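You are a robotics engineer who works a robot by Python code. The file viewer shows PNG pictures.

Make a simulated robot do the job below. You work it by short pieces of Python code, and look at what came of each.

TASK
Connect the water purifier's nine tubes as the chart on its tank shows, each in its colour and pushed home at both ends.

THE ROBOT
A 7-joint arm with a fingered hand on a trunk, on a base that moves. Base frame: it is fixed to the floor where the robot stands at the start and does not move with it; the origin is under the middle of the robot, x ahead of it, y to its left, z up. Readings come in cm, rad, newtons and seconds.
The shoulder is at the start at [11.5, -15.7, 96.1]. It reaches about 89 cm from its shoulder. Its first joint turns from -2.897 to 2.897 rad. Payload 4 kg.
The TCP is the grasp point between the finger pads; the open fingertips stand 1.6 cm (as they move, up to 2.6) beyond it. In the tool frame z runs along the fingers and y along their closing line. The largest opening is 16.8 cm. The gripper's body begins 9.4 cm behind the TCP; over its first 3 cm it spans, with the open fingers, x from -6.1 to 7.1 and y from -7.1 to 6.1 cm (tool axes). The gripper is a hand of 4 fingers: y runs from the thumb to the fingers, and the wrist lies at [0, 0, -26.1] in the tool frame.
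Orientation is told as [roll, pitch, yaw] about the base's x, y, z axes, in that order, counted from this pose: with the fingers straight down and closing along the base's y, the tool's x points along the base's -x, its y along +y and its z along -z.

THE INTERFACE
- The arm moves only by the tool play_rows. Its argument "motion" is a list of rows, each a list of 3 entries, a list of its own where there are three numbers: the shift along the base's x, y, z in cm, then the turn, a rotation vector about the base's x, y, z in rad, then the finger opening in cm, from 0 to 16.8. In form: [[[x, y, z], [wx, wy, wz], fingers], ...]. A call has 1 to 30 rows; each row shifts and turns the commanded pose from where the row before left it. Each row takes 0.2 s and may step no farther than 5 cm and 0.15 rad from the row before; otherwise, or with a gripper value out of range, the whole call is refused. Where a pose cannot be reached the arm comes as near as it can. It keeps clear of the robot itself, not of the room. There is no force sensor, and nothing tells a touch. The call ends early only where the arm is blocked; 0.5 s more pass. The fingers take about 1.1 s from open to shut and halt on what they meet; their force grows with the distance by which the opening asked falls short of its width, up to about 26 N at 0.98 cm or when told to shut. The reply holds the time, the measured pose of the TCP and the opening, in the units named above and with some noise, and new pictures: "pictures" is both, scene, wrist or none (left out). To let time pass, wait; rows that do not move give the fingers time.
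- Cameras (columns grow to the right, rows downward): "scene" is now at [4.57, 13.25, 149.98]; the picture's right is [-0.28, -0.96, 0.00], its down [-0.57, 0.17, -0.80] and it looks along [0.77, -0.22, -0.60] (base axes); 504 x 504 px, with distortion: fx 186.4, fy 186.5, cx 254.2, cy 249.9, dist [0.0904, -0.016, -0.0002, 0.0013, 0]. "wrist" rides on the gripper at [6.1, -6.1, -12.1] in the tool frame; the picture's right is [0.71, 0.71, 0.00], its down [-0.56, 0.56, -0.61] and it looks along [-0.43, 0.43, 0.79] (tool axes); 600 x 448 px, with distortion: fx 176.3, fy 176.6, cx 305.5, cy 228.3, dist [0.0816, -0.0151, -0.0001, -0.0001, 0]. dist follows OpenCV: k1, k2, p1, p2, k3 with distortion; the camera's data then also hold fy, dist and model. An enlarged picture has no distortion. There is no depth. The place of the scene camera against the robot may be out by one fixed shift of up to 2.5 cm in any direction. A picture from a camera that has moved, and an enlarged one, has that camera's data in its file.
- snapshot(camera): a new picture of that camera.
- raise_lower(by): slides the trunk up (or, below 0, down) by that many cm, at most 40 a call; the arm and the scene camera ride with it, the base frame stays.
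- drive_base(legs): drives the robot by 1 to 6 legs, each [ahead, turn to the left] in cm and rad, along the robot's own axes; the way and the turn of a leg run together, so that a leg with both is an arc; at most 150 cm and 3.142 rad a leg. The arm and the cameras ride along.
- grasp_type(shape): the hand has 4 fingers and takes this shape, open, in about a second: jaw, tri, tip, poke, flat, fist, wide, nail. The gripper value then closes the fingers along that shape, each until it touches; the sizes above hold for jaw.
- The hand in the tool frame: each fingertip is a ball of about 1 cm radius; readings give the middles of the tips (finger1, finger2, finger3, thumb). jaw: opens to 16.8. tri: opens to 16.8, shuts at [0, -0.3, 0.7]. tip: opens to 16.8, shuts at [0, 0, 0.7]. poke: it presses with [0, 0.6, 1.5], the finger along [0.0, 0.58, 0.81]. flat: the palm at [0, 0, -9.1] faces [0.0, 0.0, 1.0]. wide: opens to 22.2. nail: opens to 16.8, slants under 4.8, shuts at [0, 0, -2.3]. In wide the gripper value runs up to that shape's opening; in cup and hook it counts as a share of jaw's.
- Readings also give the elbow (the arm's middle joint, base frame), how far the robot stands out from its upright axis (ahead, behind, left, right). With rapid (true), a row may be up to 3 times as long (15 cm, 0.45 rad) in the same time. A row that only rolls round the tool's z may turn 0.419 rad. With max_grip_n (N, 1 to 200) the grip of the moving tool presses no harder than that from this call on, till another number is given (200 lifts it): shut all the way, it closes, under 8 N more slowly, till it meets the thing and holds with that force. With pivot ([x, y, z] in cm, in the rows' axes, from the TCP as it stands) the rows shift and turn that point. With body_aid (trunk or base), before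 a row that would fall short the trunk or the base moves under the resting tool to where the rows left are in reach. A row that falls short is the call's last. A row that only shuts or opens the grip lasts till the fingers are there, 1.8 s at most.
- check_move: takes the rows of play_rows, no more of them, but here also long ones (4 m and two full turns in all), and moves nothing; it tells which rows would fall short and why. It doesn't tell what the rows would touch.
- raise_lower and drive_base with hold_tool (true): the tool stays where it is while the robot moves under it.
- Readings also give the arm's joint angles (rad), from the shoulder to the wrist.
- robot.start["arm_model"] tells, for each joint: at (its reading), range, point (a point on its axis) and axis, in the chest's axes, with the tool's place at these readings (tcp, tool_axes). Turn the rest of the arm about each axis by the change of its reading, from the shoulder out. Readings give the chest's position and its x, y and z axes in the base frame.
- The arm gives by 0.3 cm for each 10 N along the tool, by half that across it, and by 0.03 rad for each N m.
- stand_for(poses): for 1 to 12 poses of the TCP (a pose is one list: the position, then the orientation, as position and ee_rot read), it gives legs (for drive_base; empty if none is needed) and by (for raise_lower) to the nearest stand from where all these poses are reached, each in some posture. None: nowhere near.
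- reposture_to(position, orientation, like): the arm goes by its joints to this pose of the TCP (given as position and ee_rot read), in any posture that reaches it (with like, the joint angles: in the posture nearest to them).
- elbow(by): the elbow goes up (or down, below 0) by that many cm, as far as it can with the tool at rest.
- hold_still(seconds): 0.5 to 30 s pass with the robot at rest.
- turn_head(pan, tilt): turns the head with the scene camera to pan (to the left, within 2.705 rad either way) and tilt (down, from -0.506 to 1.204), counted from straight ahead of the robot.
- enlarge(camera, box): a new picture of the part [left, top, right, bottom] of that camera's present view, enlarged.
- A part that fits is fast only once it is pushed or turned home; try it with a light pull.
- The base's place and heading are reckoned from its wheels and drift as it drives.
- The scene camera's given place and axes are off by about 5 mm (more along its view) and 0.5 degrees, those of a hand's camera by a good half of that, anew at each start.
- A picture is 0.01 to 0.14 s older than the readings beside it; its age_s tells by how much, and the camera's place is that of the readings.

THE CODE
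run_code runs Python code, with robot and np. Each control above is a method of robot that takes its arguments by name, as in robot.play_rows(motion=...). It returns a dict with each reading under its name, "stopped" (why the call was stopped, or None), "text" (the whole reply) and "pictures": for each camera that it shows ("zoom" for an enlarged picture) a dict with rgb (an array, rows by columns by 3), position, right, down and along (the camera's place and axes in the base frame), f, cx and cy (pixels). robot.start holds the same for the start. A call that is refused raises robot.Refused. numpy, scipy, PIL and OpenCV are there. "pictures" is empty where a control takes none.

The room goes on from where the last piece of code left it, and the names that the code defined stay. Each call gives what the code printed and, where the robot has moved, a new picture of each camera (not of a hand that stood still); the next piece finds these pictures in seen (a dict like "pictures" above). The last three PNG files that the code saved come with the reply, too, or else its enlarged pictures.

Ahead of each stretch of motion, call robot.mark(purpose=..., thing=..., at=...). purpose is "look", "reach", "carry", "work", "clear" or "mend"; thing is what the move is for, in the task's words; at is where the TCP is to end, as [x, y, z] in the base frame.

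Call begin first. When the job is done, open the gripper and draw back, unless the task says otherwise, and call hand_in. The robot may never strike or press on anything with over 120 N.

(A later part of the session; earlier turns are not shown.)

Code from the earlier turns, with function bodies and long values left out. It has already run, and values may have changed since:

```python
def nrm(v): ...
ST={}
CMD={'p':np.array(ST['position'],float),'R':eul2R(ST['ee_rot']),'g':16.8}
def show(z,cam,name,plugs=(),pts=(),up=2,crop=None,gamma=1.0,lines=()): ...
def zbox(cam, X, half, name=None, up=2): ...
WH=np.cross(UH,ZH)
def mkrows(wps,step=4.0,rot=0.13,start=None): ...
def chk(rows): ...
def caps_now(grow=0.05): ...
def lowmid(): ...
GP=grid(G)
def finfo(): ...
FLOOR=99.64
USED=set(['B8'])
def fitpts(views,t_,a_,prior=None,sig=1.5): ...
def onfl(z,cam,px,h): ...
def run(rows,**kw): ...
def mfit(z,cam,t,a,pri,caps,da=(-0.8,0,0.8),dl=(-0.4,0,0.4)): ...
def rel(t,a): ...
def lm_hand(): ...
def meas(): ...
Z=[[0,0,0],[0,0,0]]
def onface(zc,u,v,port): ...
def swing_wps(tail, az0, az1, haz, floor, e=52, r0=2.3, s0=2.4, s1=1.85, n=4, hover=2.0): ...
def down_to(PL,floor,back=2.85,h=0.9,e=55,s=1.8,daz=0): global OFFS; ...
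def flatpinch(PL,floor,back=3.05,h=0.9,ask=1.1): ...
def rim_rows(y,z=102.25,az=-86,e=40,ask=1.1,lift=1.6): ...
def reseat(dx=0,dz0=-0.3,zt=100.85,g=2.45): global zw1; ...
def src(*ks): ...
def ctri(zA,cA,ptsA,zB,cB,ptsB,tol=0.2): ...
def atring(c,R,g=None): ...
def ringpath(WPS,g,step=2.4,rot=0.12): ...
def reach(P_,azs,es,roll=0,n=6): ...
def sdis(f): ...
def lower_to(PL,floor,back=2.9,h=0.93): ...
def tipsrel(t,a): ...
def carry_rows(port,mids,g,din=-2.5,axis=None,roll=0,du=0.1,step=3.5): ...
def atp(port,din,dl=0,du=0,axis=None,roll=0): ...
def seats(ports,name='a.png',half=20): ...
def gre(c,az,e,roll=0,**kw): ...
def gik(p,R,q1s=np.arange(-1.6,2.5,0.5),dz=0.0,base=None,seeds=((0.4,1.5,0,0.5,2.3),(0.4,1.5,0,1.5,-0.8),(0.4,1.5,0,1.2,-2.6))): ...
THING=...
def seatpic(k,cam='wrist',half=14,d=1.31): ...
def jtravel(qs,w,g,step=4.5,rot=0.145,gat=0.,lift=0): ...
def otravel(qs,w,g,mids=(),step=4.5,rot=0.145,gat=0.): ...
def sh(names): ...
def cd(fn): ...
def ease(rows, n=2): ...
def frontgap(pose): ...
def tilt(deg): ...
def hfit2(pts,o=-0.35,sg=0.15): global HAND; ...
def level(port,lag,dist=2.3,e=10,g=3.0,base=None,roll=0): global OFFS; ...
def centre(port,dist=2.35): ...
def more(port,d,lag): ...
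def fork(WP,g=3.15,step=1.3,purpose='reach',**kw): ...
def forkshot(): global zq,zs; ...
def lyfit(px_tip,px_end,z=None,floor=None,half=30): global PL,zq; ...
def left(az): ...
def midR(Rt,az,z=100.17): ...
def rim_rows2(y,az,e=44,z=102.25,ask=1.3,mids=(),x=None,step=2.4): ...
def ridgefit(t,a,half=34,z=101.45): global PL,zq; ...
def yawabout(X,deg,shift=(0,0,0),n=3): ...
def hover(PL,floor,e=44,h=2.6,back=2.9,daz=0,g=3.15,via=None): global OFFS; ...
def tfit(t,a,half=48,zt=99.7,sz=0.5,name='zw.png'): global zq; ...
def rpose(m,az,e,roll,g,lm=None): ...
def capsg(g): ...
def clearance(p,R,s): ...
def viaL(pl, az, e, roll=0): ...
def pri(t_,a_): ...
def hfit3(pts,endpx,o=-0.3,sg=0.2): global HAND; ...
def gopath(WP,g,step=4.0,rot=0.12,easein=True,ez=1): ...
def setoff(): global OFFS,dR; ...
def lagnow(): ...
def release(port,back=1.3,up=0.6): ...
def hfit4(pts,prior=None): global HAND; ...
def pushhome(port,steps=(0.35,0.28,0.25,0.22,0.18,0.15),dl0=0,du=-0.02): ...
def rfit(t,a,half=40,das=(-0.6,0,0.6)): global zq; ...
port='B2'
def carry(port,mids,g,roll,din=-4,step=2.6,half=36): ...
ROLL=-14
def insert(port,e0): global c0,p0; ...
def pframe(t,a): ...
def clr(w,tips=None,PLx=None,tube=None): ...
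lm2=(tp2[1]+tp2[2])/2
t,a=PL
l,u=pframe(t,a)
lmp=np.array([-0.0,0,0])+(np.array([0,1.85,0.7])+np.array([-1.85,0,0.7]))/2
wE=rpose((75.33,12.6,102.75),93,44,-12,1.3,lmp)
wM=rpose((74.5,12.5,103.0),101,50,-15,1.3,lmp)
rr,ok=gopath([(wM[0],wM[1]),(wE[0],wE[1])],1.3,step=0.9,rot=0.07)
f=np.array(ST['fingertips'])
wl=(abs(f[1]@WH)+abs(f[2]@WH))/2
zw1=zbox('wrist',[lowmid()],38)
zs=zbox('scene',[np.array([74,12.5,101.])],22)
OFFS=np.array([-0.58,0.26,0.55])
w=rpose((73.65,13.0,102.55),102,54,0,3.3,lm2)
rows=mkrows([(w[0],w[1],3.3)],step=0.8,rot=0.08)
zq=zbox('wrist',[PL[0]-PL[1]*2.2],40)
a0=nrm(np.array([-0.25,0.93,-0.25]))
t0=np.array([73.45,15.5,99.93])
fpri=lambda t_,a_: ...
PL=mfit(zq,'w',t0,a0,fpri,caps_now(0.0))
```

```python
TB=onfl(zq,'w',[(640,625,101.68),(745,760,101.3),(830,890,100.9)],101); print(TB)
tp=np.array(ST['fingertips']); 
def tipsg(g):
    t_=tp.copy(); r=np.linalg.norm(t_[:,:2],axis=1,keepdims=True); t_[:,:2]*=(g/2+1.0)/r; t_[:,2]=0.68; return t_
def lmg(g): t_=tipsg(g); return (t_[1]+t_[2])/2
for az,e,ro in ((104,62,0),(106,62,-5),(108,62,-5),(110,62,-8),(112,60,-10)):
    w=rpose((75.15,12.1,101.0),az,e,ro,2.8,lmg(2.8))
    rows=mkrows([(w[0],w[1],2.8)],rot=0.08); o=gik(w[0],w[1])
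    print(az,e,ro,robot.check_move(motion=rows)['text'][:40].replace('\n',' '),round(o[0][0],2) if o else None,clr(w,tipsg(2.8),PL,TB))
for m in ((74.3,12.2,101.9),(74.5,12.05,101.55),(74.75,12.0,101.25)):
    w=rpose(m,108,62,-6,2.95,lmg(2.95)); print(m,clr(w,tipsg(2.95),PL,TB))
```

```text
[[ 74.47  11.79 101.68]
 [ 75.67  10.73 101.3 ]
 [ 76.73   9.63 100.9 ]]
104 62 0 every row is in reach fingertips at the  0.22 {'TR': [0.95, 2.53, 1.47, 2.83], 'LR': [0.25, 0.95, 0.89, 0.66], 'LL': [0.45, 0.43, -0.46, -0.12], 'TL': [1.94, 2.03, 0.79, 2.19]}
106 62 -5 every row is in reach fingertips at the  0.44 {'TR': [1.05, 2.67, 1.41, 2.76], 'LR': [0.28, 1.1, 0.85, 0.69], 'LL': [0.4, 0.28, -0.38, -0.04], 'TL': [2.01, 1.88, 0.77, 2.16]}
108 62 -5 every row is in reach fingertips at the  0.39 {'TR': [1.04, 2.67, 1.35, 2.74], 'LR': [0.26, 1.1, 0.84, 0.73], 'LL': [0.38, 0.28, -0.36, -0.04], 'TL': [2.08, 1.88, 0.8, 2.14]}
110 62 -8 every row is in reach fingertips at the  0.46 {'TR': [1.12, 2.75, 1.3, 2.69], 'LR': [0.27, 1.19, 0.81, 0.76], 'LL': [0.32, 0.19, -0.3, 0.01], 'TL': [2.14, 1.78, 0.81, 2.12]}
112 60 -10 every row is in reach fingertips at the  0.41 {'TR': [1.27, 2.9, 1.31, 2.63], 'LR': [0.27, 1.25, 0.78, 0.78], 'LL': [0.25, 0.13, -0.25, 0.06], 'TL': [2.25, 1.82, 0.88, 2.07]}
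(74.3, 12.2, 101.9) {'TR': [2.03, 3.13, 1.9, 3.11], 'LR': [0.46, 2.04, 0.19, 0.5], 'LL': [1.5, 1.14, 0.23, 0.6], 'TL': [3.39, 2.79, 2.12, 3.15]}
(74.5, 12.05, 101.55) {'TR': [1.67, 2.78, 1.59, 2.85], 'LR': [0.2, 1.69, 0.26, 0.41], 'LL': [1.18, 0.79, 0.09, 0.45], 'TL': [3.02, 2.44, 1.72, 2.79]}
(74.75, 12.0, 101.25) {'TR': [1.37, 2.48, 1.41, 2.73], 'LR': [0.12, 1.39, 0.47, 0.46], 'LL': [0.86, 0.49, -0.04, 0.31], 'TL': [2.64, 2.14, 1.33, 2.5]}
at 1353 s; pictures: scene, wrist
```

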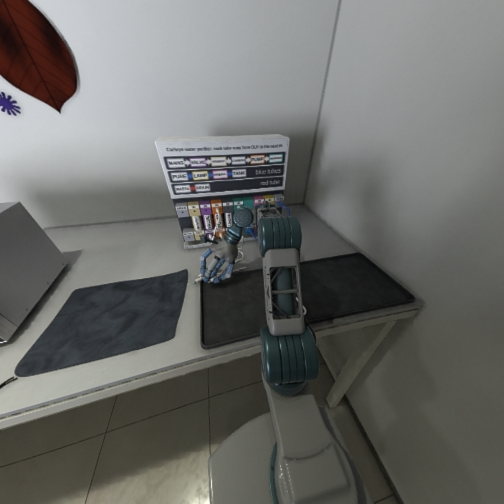

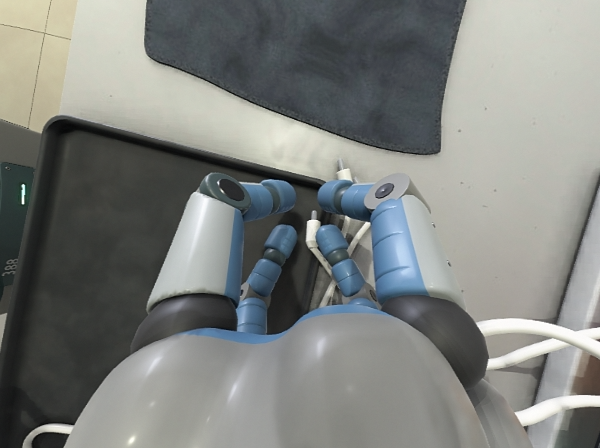

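```python
g=2.95
W=[rpose((74.15,12.6,102.45),107,59,-5,g,lmg(g)),rpose((74.5,12.35,101.65),109,61,-7,g,lmg(g)),rpose((74.8,12.3,101.3),109,61,-7,g,lmg(g)),rpose((75.18,12.3,101.06),109,61,-7,g,lmg(g))]
rows=mkrows([(w[0],w[1],g) for w in W],step=0.5,rot=0.08); c=chk(rows); print(len(rows))
run(rows,max_grip_n=8); finfo(); print(lowmid())
zq=zbox('wrist',[PL[0]-PL[1]*2.2],40)
a0=nrm(np.array([-0.3,0.86,-0.42])); t0=np.array([73.6,15.4,99.93])
PL=mfit(zq,'w',t0,a0,fpri,caps_now(0.0)); tipsrel(*PL); print(PL[0]-4.11*PL[1],rel(*PL))
show(zq,'w','zw.png',[PL],gamma=0.6)
```

```text
6 rows: every row is in reach
6
t 1354.2 stop None cmd [ 75.19  13.11 101.94] read-cmd [-0.59  0.2   0.62] g 2.99 q [ 0.03  0.13  0.47  1.54 -1.09  1.    1.26]
   err [-0.66  0.23  0.51] [-0.    0.   -0.01]
g 2.99 tips(u,w,z): cam side [ 1.65 -1.62  0.63] [1.83 1.75 0.76] far side [-1.7  -1.71  0.7 ] [-1.66  1.62  0.67] z world [102.88 101.23 100.87 102.45]
[ 75.1   12.33 101.05]
fit tip [73.1  16.   99.81] az,el [111.6 -24.5] n [53] med 0.64 sd [0.01 0.01 0.05] [0.15 0.5 ] {}
score 48.2
tips back,left,up [[2.5, -2.02, 2.24], [4.46, -2.15, -0.47], [4.13, 1.15, -0.71], [1.95, 1.3, 2.02]] dist [3.02 2.2  1.35 2.4 ]
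[ 74.48  12.53 101.51] [ 4.29 -0.5  -0.59]
at 1354 s; pictures: scene, wrist, zw.png
```

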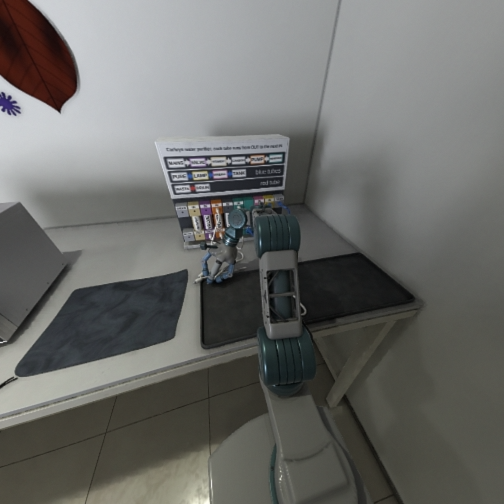

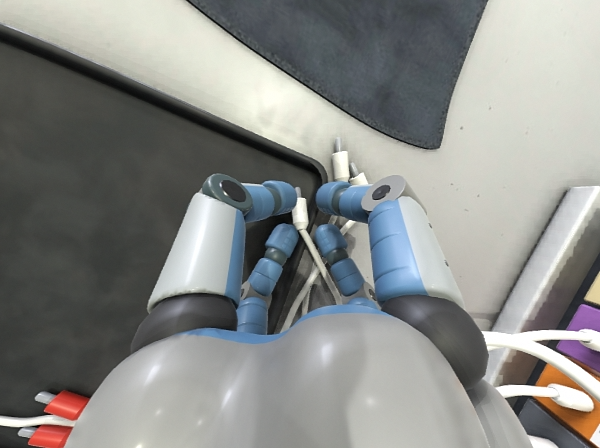

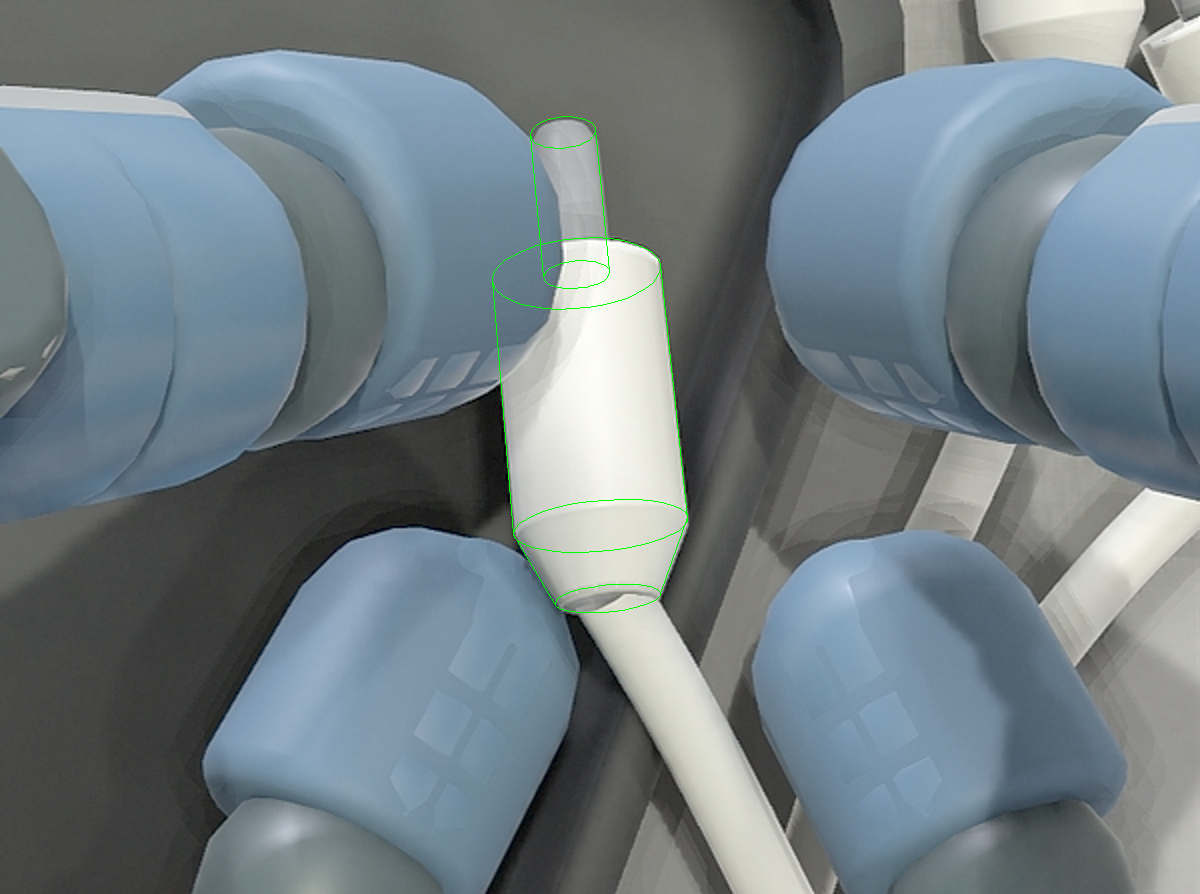

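```python
robot.mark(purpose='mend',thing=THING,at=(CMD['p']+[-0.15,0.2,0.3]).tolist())
run([[[-0.12,0.12,0.18],[0,0,0],2.2],[[-0.08,0.05,0.12],[0,0,0],1.4],Z+[1.4]],max_grip_n=8,quiet=True); finfo(); print(lowmid())
zq=zbox('wrist',[PL[0]-PL[1]*2.6],40); show(zq,'w','zw.png',gamma=0.6)
zs=zbox('scene',[np.array([74,13.5,101.])],22); show(zs,'s','zs.png',gamma=0.7)
```

```text
g 1.75 tips(u,w,z): cam side [ 0.96 -0.95  0.52] [1.12 1.2  0.65] far side [-1.17 -1.24  0.59] [-1.29  1.23  0.42] z world [102.91 101.86 101.66 102.62]
[ 74.69  12.78 101.77]
at 1356 s; pictures: scene, wrist, zw.png, zs.png
```

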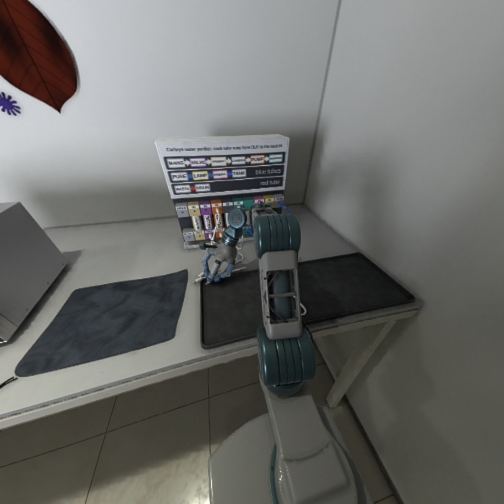

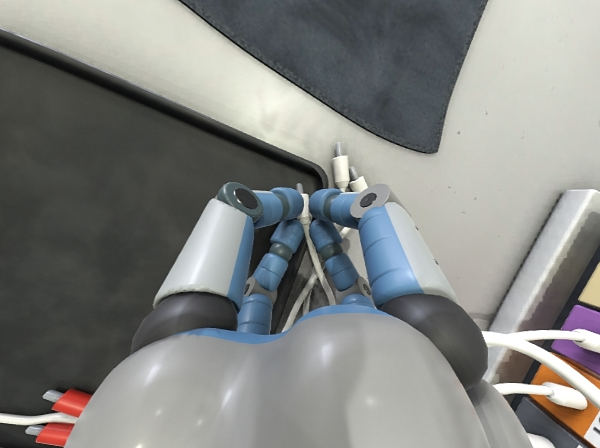

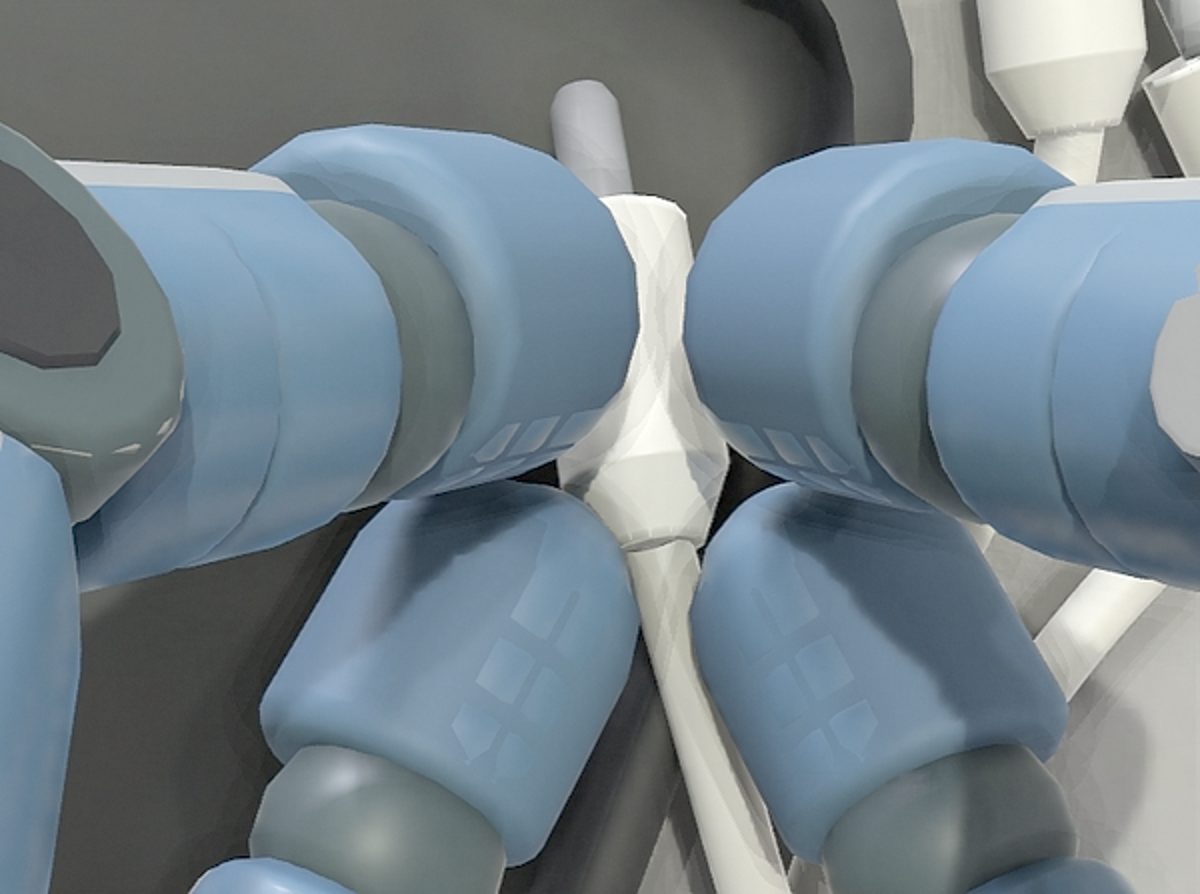

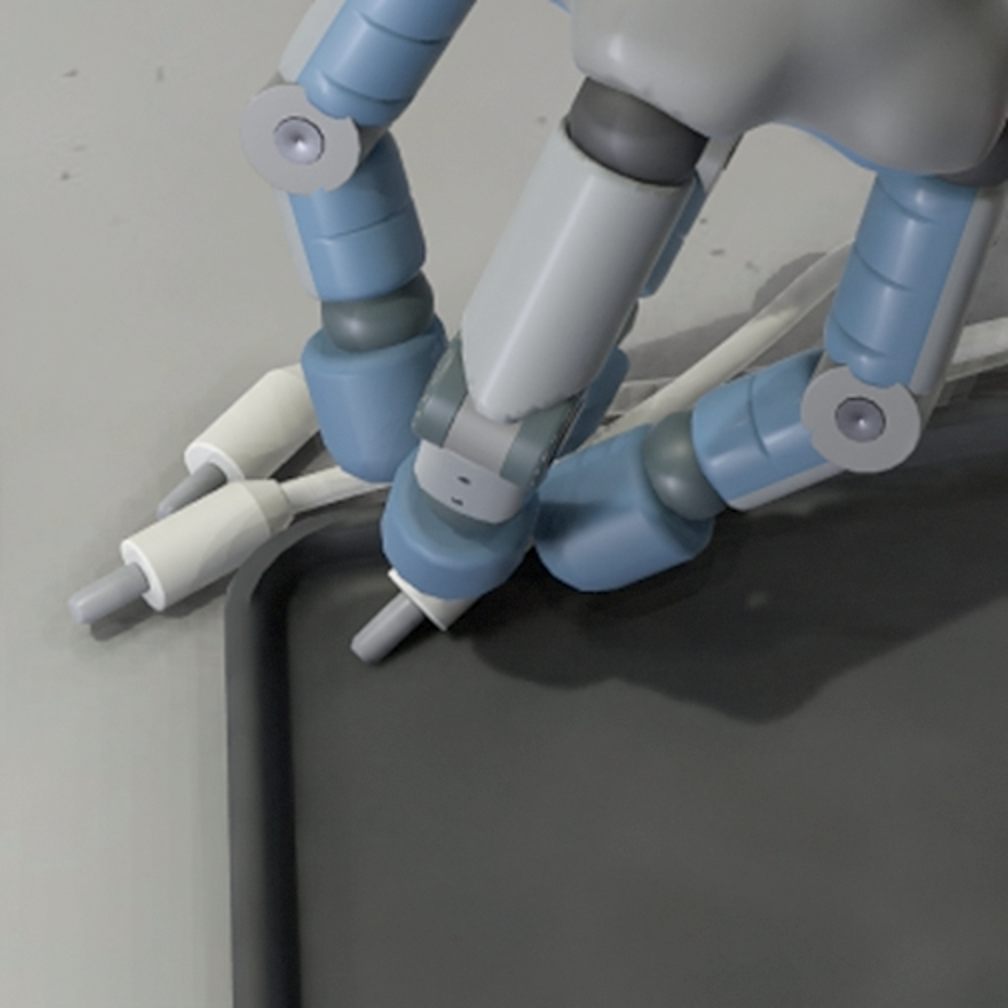

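```python
a0=nrm(np.array([-0.38,0.83,-0.42])); t0=np.array([72.9,16.4,99.93])
PL=mfit(zq,'w',t0,a0,fpri,caps_now(-0.03)); tipsrel(*PL); print(PL[0]-4.11*PL[1],rel(*PL))
show(zq,'w','zw.png',[PL],gamma=0.6); show(zs,'s','zs.png',[PL],gamma=0.7)
cd(hfit4); cd(fitpts)
```

```text
fit tip [72.91 16.57 99.94] az,el [115.5 -25.1] n [34] med 0.85 sd [0.01 0.01 0.06] [0.25 0.64] {}
score 29.2
tips back,left,up [[3.4, -1.02, 1.68], [4.66, -1.21, -0.06], [4.46, 1.26, -0.18], [2.86, 1.06, 1.62]] dist [1.97 1.21 1.28 1.94]
[ 74.52  13.21 101.68] [ 4.56  0.03 -0.12]
hfit4: 0.31 DIM 'rp' ->; fitpts zw1 'w' pts tuple3 list1 list1 outhand HAND call1 list_extend1 call6 'prior' prior map1 call1 unpack_sequence2 ->t, a; 0.275 DIM 'rp' ->; hprint t, a call2 ->HAND; tipsrel t, a call2 ; t, a tuple2 return_value
fitpts: prior sig views tuple3 <fn> make_function set_function_attribute8 ->f; least_squares f np .r_ t_ azel a_ call1 tuple2 [] None list0 (0.1, 0.1, 0.1, 0.03, 0.03) list_extend1 ('diff_step', 'x_scale') call4 ->s, s; .x ->x; np .sqrt np .diag np .linalg .pinv s .jac .T s .jac @ call1 call1 call1 ->sd; print 'fit' x None 3 binary_slice np .degrees x 3 None binary_slice call1 .round 1 call1 'res' s .fun .round 1 call1 'sd' sd None 3 binary_slice np .degrees sd 3 None binary_slice call1 call8 ; x None 3 binary_slice a_from x 3 5 binary_slice call0 tuple2 return_value
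   f: x None 3 binary_slice a_from x 3 5 binary_slice call0 ->A, T; list0 ->res; views get_iter for_iter138 unpack_sequence3 ->z, cam; ->pts; cor z, cam call2 ->zc; pcurves T, A zc 'position' [] call3 ->cv; pts get_iter for_iter100 unpack_sequence2 ->n, q; res .append min cv, n [] get_iter c swap2 list0 swap2 get_iter for_iter49 ->c; pdist proj zc, c 2 call3 np .array q float call2 call2 list_append2 jump_backward51 end_for ; swap2 ->c; abs ('key',) call2 sig / call1 ; jump_backward102 end_for ; jump_backward140 end_for ; prior to_bool pop_jump_if_false20 res list prior T, A call2 call1 += ->res; np .array res call1 return_value swap2 ; swap2 ->c; reraise0
at 1356 s; pictures: zw.png, zs.png
```

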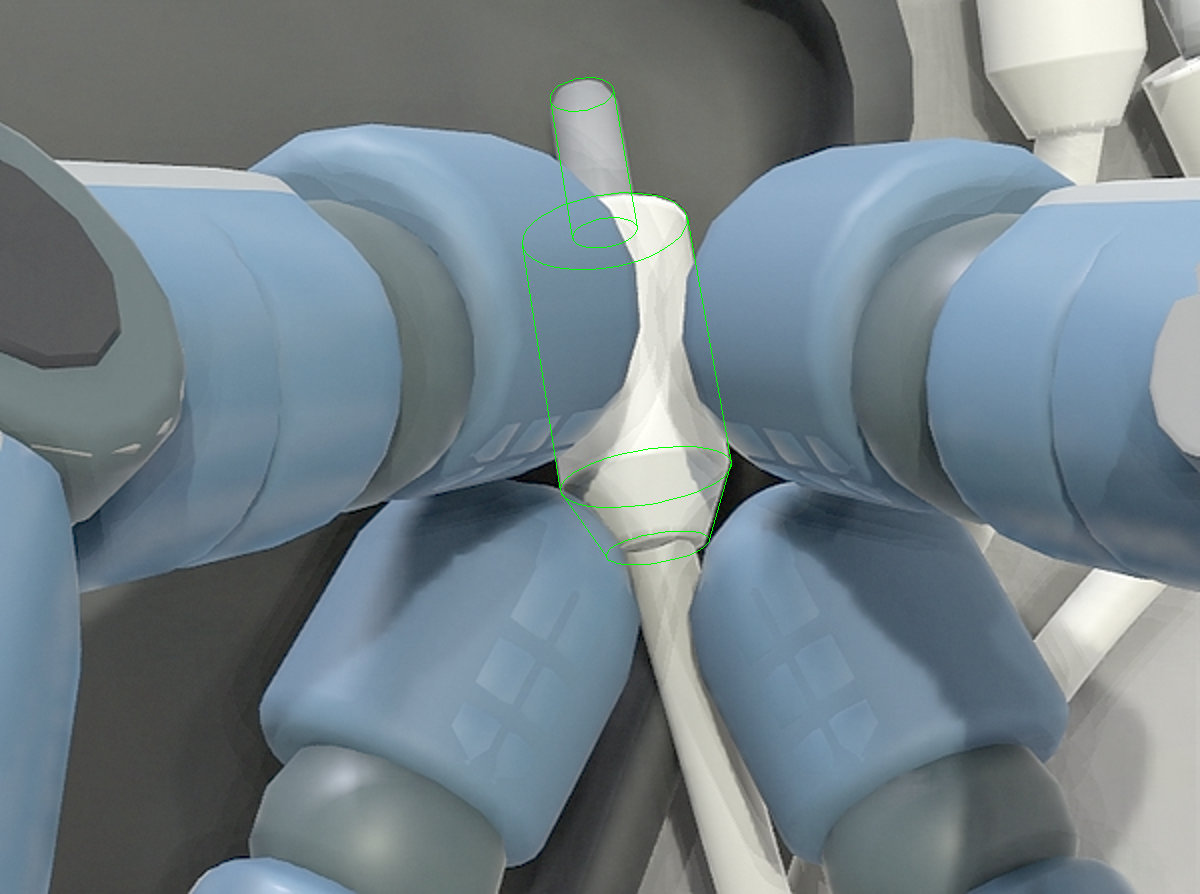

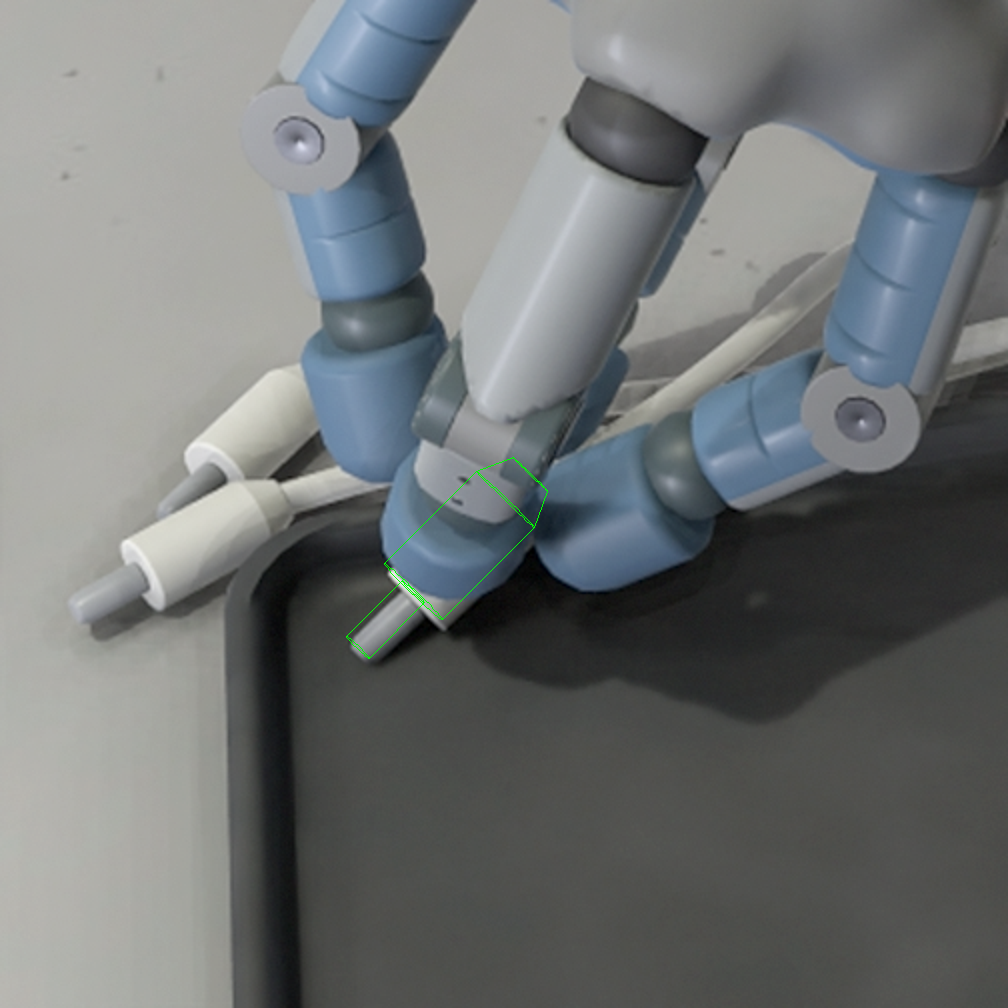

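```python
zq=zbox('wrist',[np.array([71,18.5,100.5])],50)
L=[np.array([[x,y,z] for x in np.linspace(66,74,9)]) for y,z in ((18.5,99.64),(19.0,100.75),(19.5,100.75))]
show(zq,'w','zw.png',gamma=0.45,pts=[p for l_ in L for p in l_])
```

```text
at 1356 s; pictures: zw.png
```

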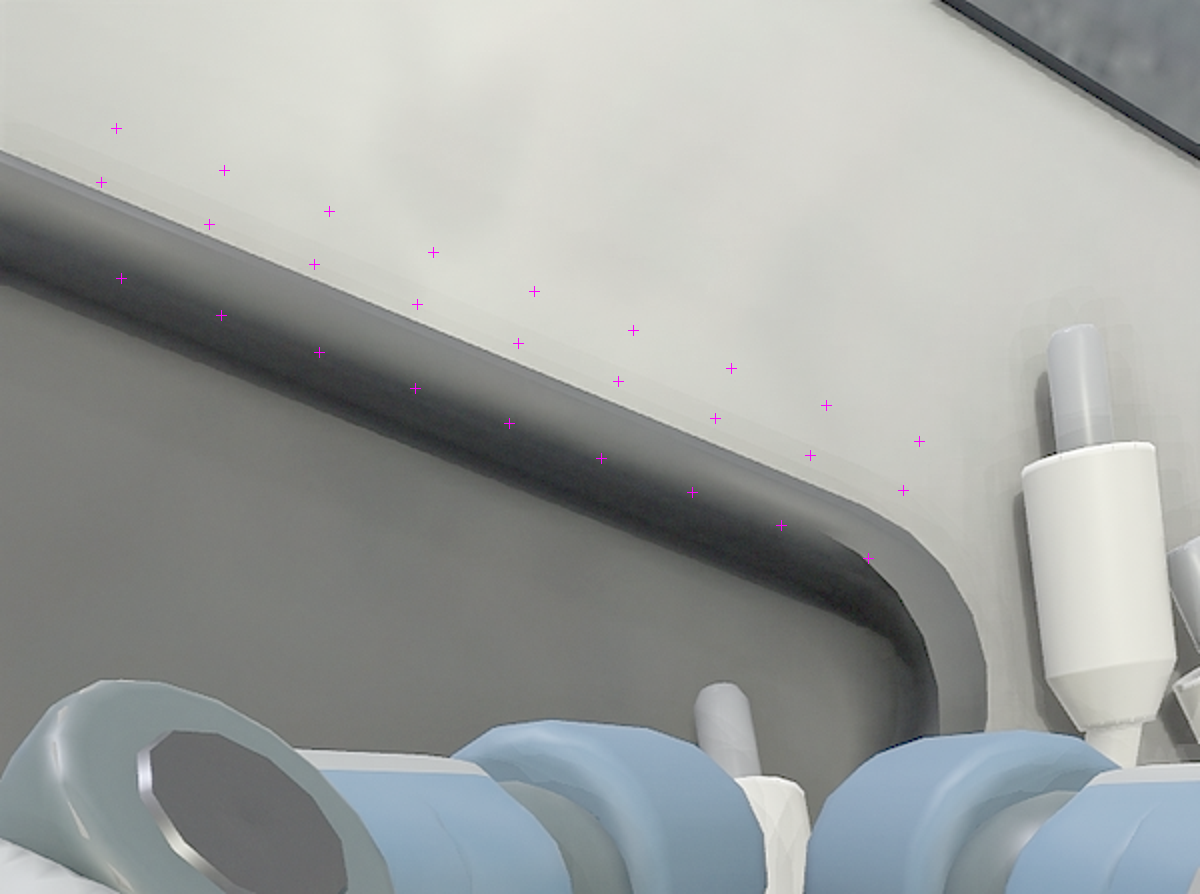

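```python
hg=PL[0]-4.11*PL[1]; lm_=lowmid(); off=lm_-hg
OFFS=0.5*OFFS+0.5*(meas()[0]-CMD['p'])
lmn=lm_hand()
W=[rpose(hg+off+[0.3,0.5,0.45],110,61,-7,1.4,lmn),rpose(np.array([75.2,14.45,102.05])+off,111,61,-8,1.4,lmn),rpose(np.array([75.22,14.6,101.88])+off,111,61,-8,1.4,lmn)]
rows=mkrows([(w[0],w[1],1.4) for w in W],step=0.5,rot=0.08); c=chk(rows); print(len(rows))
robot.mark(purpose='mend',thing=THING,at=W[-1][0].tolist())
run(rows,max_grip_n=8); finfo(); print(lowmid())
t0=PL[0]+(lowmid()-lm_); a0=PL[1]
zq=zbox('wrist',[t0-a0*2.6],40)
PL=mfit(zq,'w',t0,a0,lambda t_,a_:[(t_[2]-99.98)/0.15],caps_now(-0.03)); tipsrel(*PL); print(PL[0]-4.11*PL[1],rel(*PL))
show(zq,'w','zw.png',[PL],gamma=0.6)
zs=zbox('scene',[np.array([74,14.5,101.])],22); show(zs,'s','zs.png',[PL],gamma=0.7)
```

```text
5 rows: every row is in reach
5
t 1357.1 stop None cmd [ 75.59  14.64 102.44] read-cmd [-0.68  0.2   0.62] g 1.36 q [ 0.02  0.11  0.49  1.48 -1.13  1.01  1.29]
   err [-0.65  0.2   0.57] [-0.    0.01 -0.01]
g 1.36 tips(u,w,z): cam side [ 1.06 -1.06  0.66] [1.21 1.2  0.71] far side [-1.08 -1.15  0.67] [-1.09  1.15  0.79] z world [103.09 102.06 101.65 102.81]
[ 75.3   14.34 101.86]
fit tip [ 73.45  18.18 101.8 ] az,el [113.7 -11.5] n [43] med 1.28 sd [0.01 0.01 0.08] [0.32 0.84] {}
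score 32.8
tips back,left,up [[2.67, -1.15, 0.77], [4.3, -1.28, -0.61], [4.06, 0.97, -0.98], [2.35, 1.08, 0.55]] dist [1.38 1.42 1.38 1.21]
[ 75.06  14.49 102.62] [ 4.18 -0.15 -0.8 ]
at 1357 s; pictures: scene, wrist, zw.png, zs.png
```

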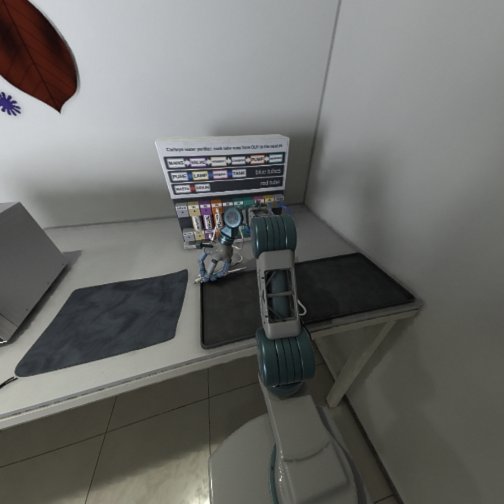

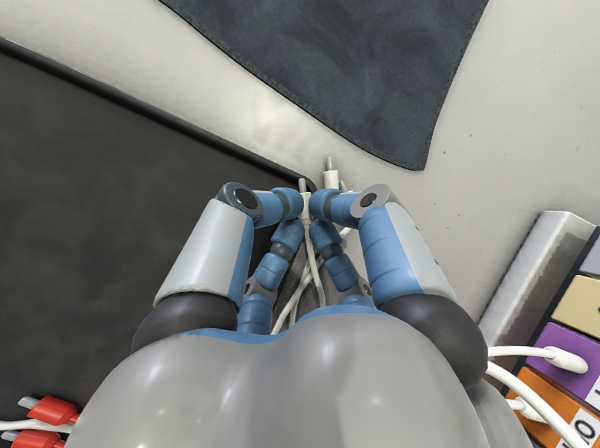

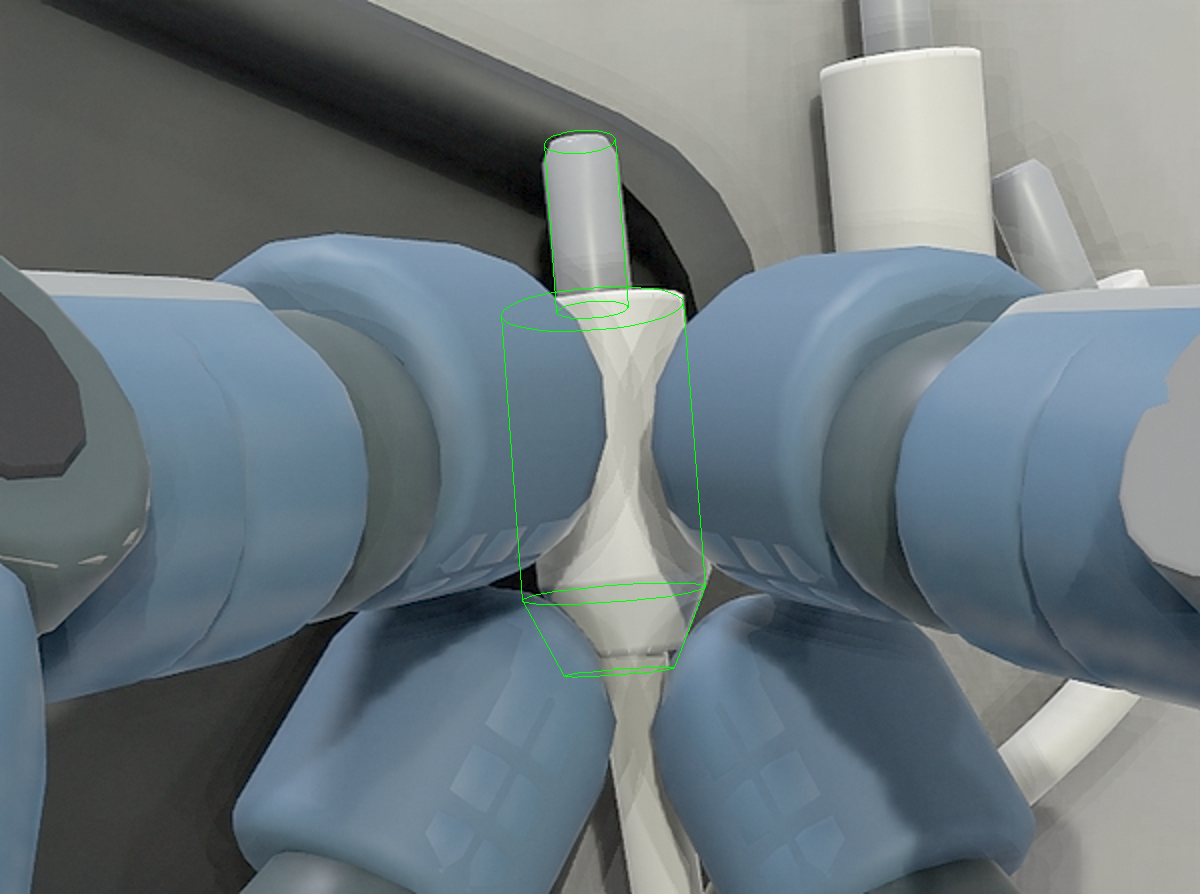

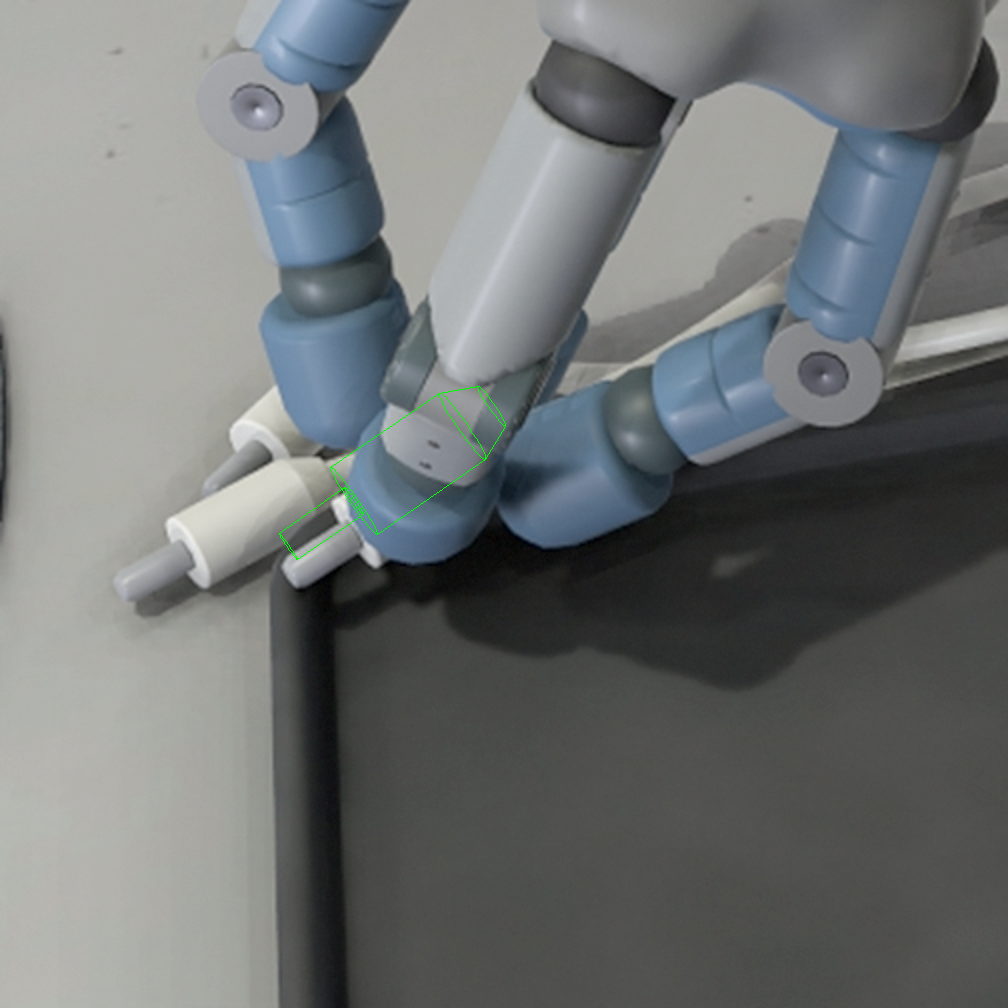

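```python
ptsw=[('tip',(580,135)),('pin',(547,200)),('pin',(553,280)),('pin',(622,200)),('pin',(629,275)),('front',(640,290)),('front',(675,293)),('side',(538,570)),('side',(711,570)),('end',(635,655)),('cone',(695,620))]
ptss=[('tip',(288,579)),('pin',(320,545)),('pin',(335,571)),('front',(335,505)),('front',(378,565))]
t1,a1=fitpts([(zq,'w',ptsw),(zs,'s',ptss)],np.array([73.45,18.4,101.1]),PL[1])
PL=(t1,a1); tipsrel(*PL); print(PL[0]-4.11*PL[1],rel(*PL))
show(zq,'w','zw.png',[PL],gamma=0.6); show(zs,'s','zs.png',[PL],gamma=0.7)
```

```text
fit [ 73.48  18.28 100.98] [116.7  -6.2] res [-2.4  1.3  3.5 -3.3 -2.3 -1.1 -0.4  1.2  0.4  4.6 -1.9 -2.4  2.   0.8 -1.  -0.8] sd [0.01 0.01 0.03] [0.28 1.22]
tips back,left,up [[2.8, -0.94, 1.81], [4.57, -0.98, 0.59], [4.24, 1.27, 0.21], [2.39, 1.27, 1.58]] dist [2.04 1.14 1.28 2.03]
[ 75.31  14.63 101.43] [4.4  0.14 0.4 ]
at 1357 s; pictures: zw.png, zs.png
```

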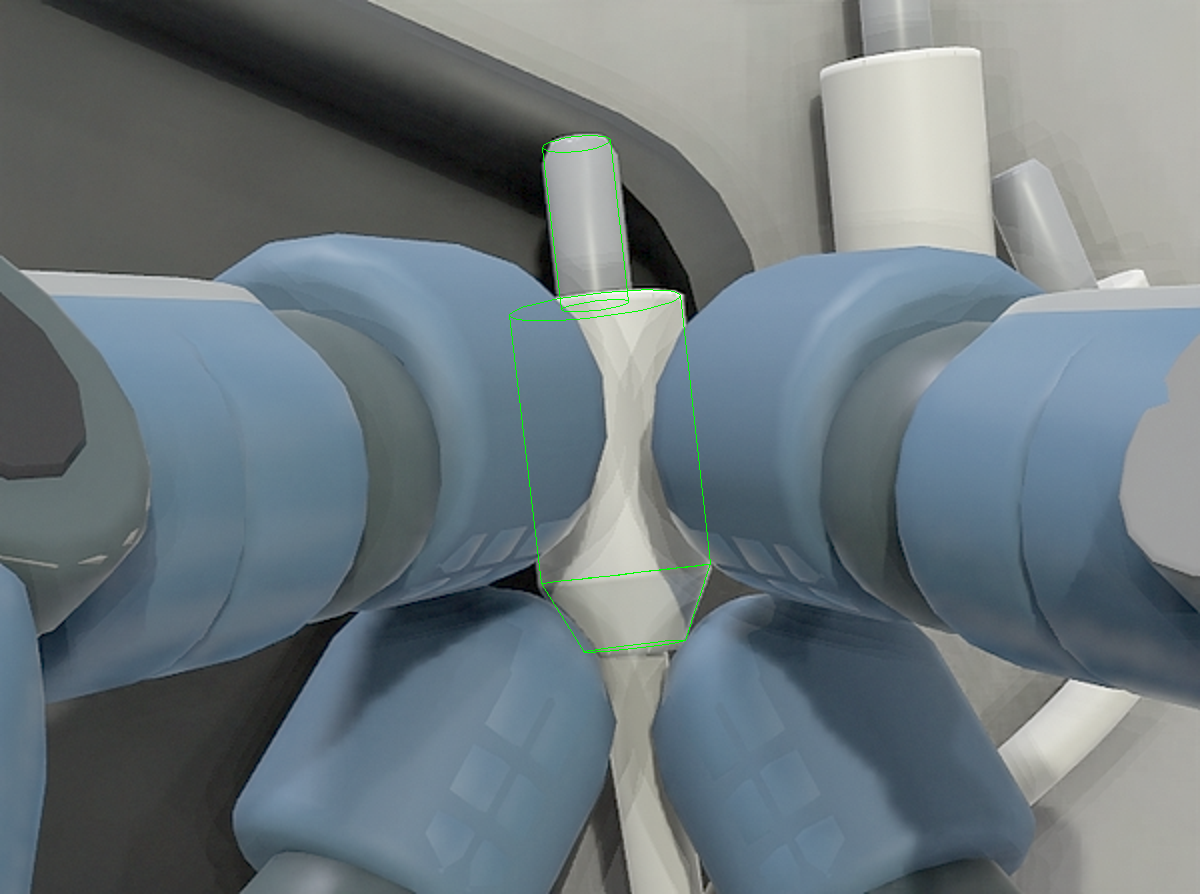

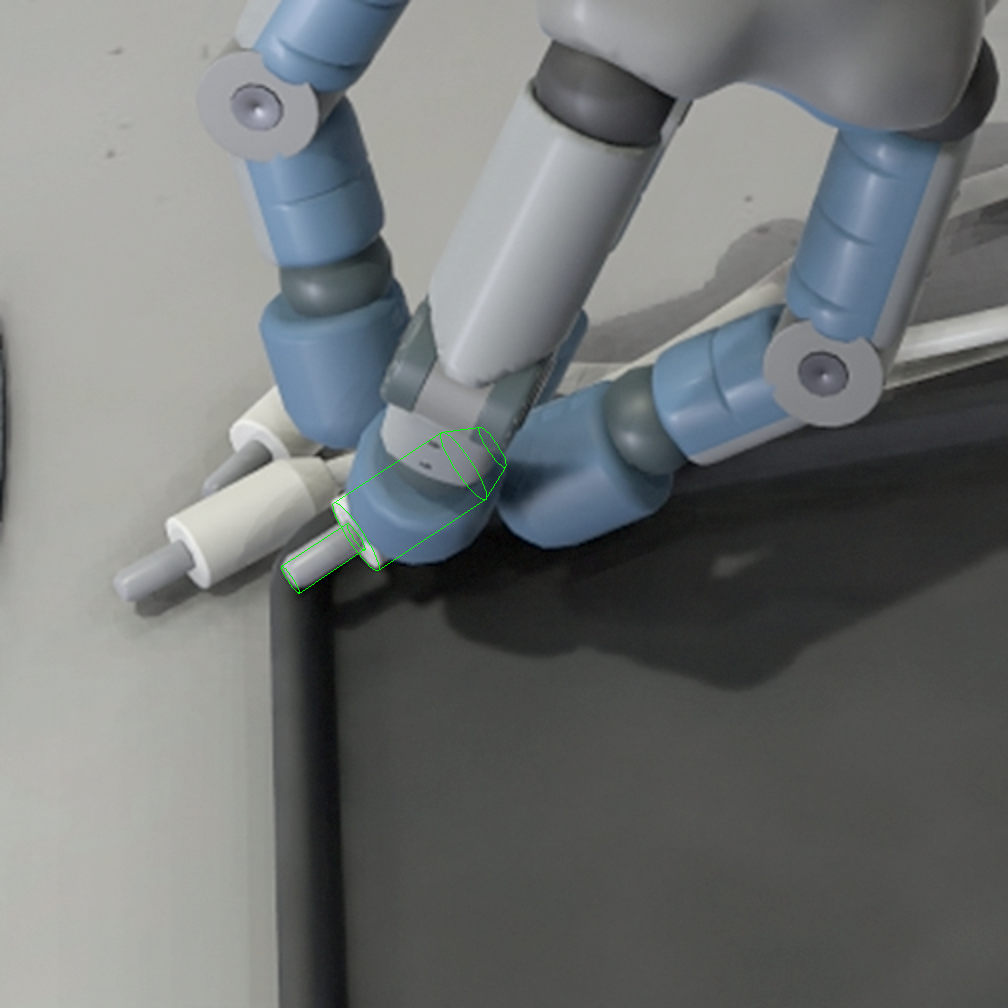

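```python
g=2.95
W=[rpose((75.3,14.3,101.5),111,59,-7,g,lmg(g)),rpose((75.24,14.65,101.1),110,53,-7,g,lmg(g)),rpose((75.17,14.95,100.84),109,46,-7,g,lmg(g))]
for w in W: print(clr(w,tipsg(g),PL))
rows=[Z+[g]]+mkrows([(w[0],w[1],g) for w in W],step=0.5,rot=0.08); c=chk(rows); print(len(rows))
if 'every row' in c['text']:
    run(rows[:1],max_grip_n=2,quiet=True); run(rows[1:],max_grip_n=2); finfo(); print(lowmid())
    zq=zbox('wrist',[PL[0]-PL[1]*2.4],40)
    PL=mfit(zq,'w',*PL,lambda t_,a_:[(t_[2]-101.0)/0.3],caps_now(-0.03)); tipsrel(*PL); print(PL[0]-4.11*PL[1],rel(*PL))
    show(zq,'w','zw.png',[PL],gamma=0.6)
```

```text
{'TR': [1.81, 3.44, 1.23], 'LR': [0.64, 1.67, 0.28], 'LL': [0.44, 0.71, 0.4], 'TL': [2.59, 2.52, 1.03]}
{'TR': [1.71, 3.34, 1.21], 'LR': [0.37, 1.27, 0.21], 'LL': [0.34, 0.31, 0.26], 'TL': [2.52, 2.42, 0.92]}
{'TR': [1.77, 3.4, 1.28], 'LR': [0.2, 1.01, 0.21], 'LL': [0.37, 0.04, 0.23], 'TL': [2.55, 2.48, 0.94]}
6 rows: every row is in reach
6
t 1359.4 stop None cmd [ 75.34  15.36 101.98] read-cmd [-0.65  0.14  0.52] g 2.89 q [ 0.1   0.11  0.72  1.31 -1.46  0.87  1.51]
   err [-0.57  0.05  0.48] [-0.01  0.01 -0.01]
g 2.89 tips(u,w,z): cam side [ 1.72 -1.69  0.77] [1.68 1.71 0.66] far side [-1.7  -1.67  0.71] [-1.78  1.73  0.66] z world [103.27 100.97 100.57 102.95]
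[ 75.18  14.72 100.77]
fit tip [ 73.41  18.13 101.14] az,el [116.9  -8.1] n [70] med 0.42 sd [0.   0.01 0.03] [0.11 0.47] {}
score 64.1
tips back,left,up [[1.8, -1.83, 1.9], [3.98, -1.7, -0.73], [3.54, 1.65, -1.07], [1.38, 1.54, 1.64]] dist [2.64 1.85 1.96 2.25]
[ 75.25  14.5  101.71] [ 3.76 -0.03 -0.9 ]
at 1359 s; pictures: scene, wrist, zw.png
```

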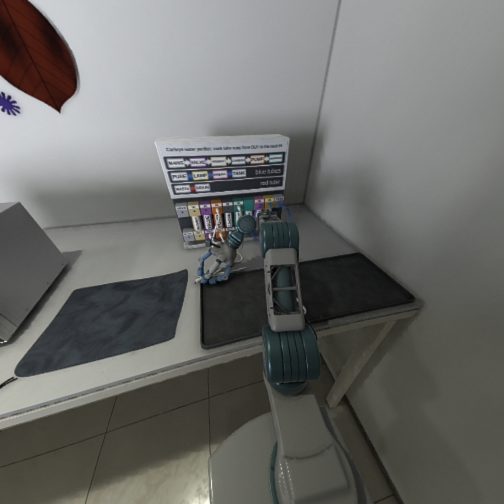

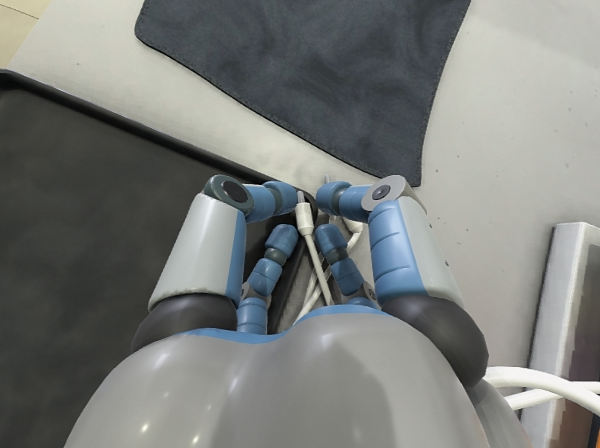

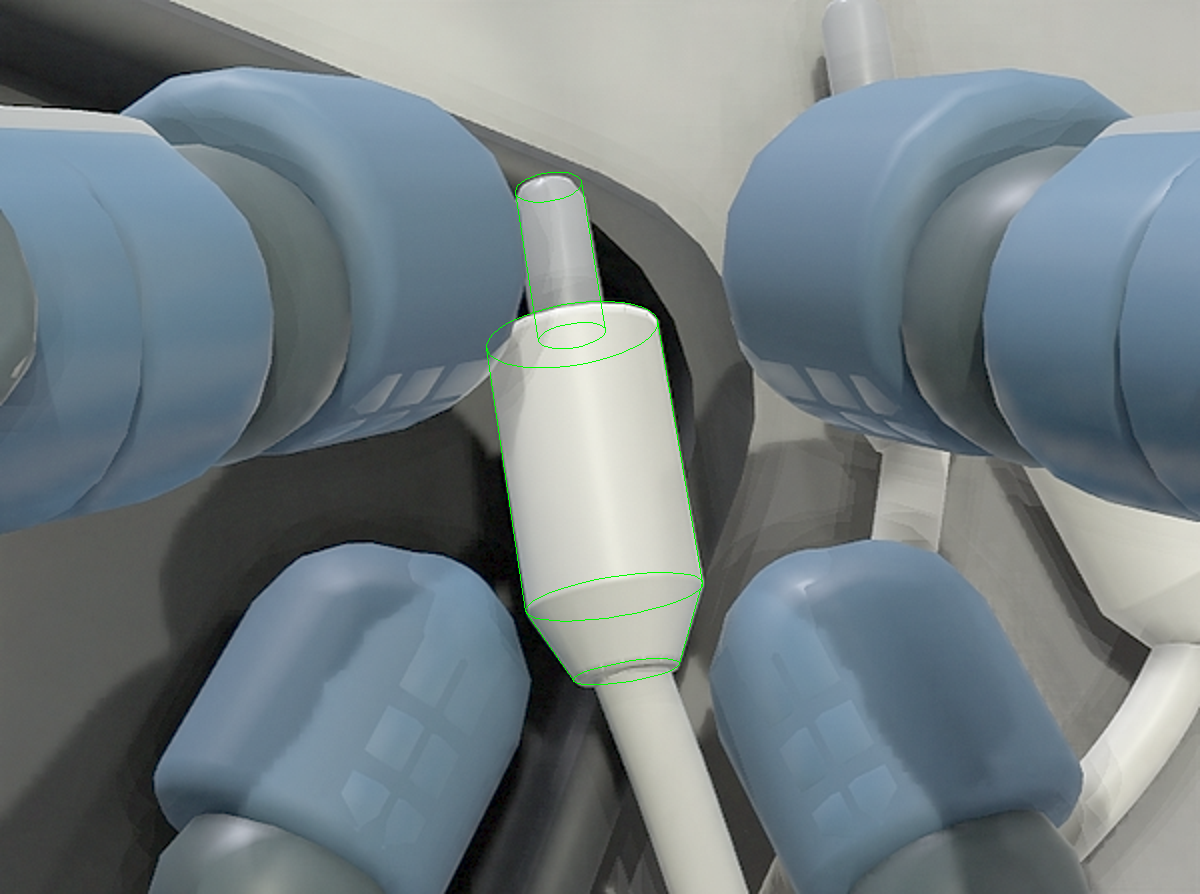

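```python
robot.mark(purpose='reach',thing=THING,at=(CMD['p']+[0,0,0.1]).tolist())
run([[[0,0,0.1],[0,0,0],2.95]],max_grip_n=8,quiet=True)
run([Z+[2.0],Z+[1.4]],max_grip_n=8,quiet=True); finfo()
robot.mark(purpose='carry',thing=THING,at=(CMD['p']+[0,0,2.2]).tolist())
run([[[0,0,0.15],[0,0,0],0.7],[[0,0,0.35],[0,0,0],0.7],[[0,0,0.7],[0,0,0],0.7],[[0,0,1.0],[0,0,0],0.7]],max_grip_n=14,quiet=True); finfo()
t0=PL[0]+[0,0.2,2.7]
zw1=zbox('wrist',[t0-PL[1]*2.4],36); show(zw1,'w','zw.png',gamma=0.6)
zs=zbox('scene',[t0-PL[1]*2.4],20); show(zs,'s','zs.png',gamma=0.7)
print(ROLL,port,GP['T1'],USED)
```

```text
g 1.71 tips(u,w,z): cam side [ 0.72 -0.81  0.35] [0.91 0.89 0.36] far side [-1.2  -1.32  0.62] [-1.25  1.22  0.59] z world [102.92 101.48 101.17 102.85]
SHORT , approached as far as the arm can: row 4 (row 4: joint 5 at its end (1 is at the shoulder); short by 1.1 cm and 0.0 rad)
joints allow a turn about the tool's z of: [1.396, -4.538]
trunk travel left (
g 1.52 tips(u,w,z): cam side [ 0.68 -0.75  0.24] [0.82 0.79 0.39] far side [-1.31 -1.14  0.6 ] [-1.25  1.22  0.59] z world [104.18 102.6  102.37 103.99]
-14 B2 [100.09  16.65 119.16] {'T9', 'B2', 'T8', 'B7', 'B3', 'T7', 'B8', 'B4', 'B6', 'T3', 'T5'}
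at 1363 s; pictures: scene, wrist, zw.png, zs.png
```

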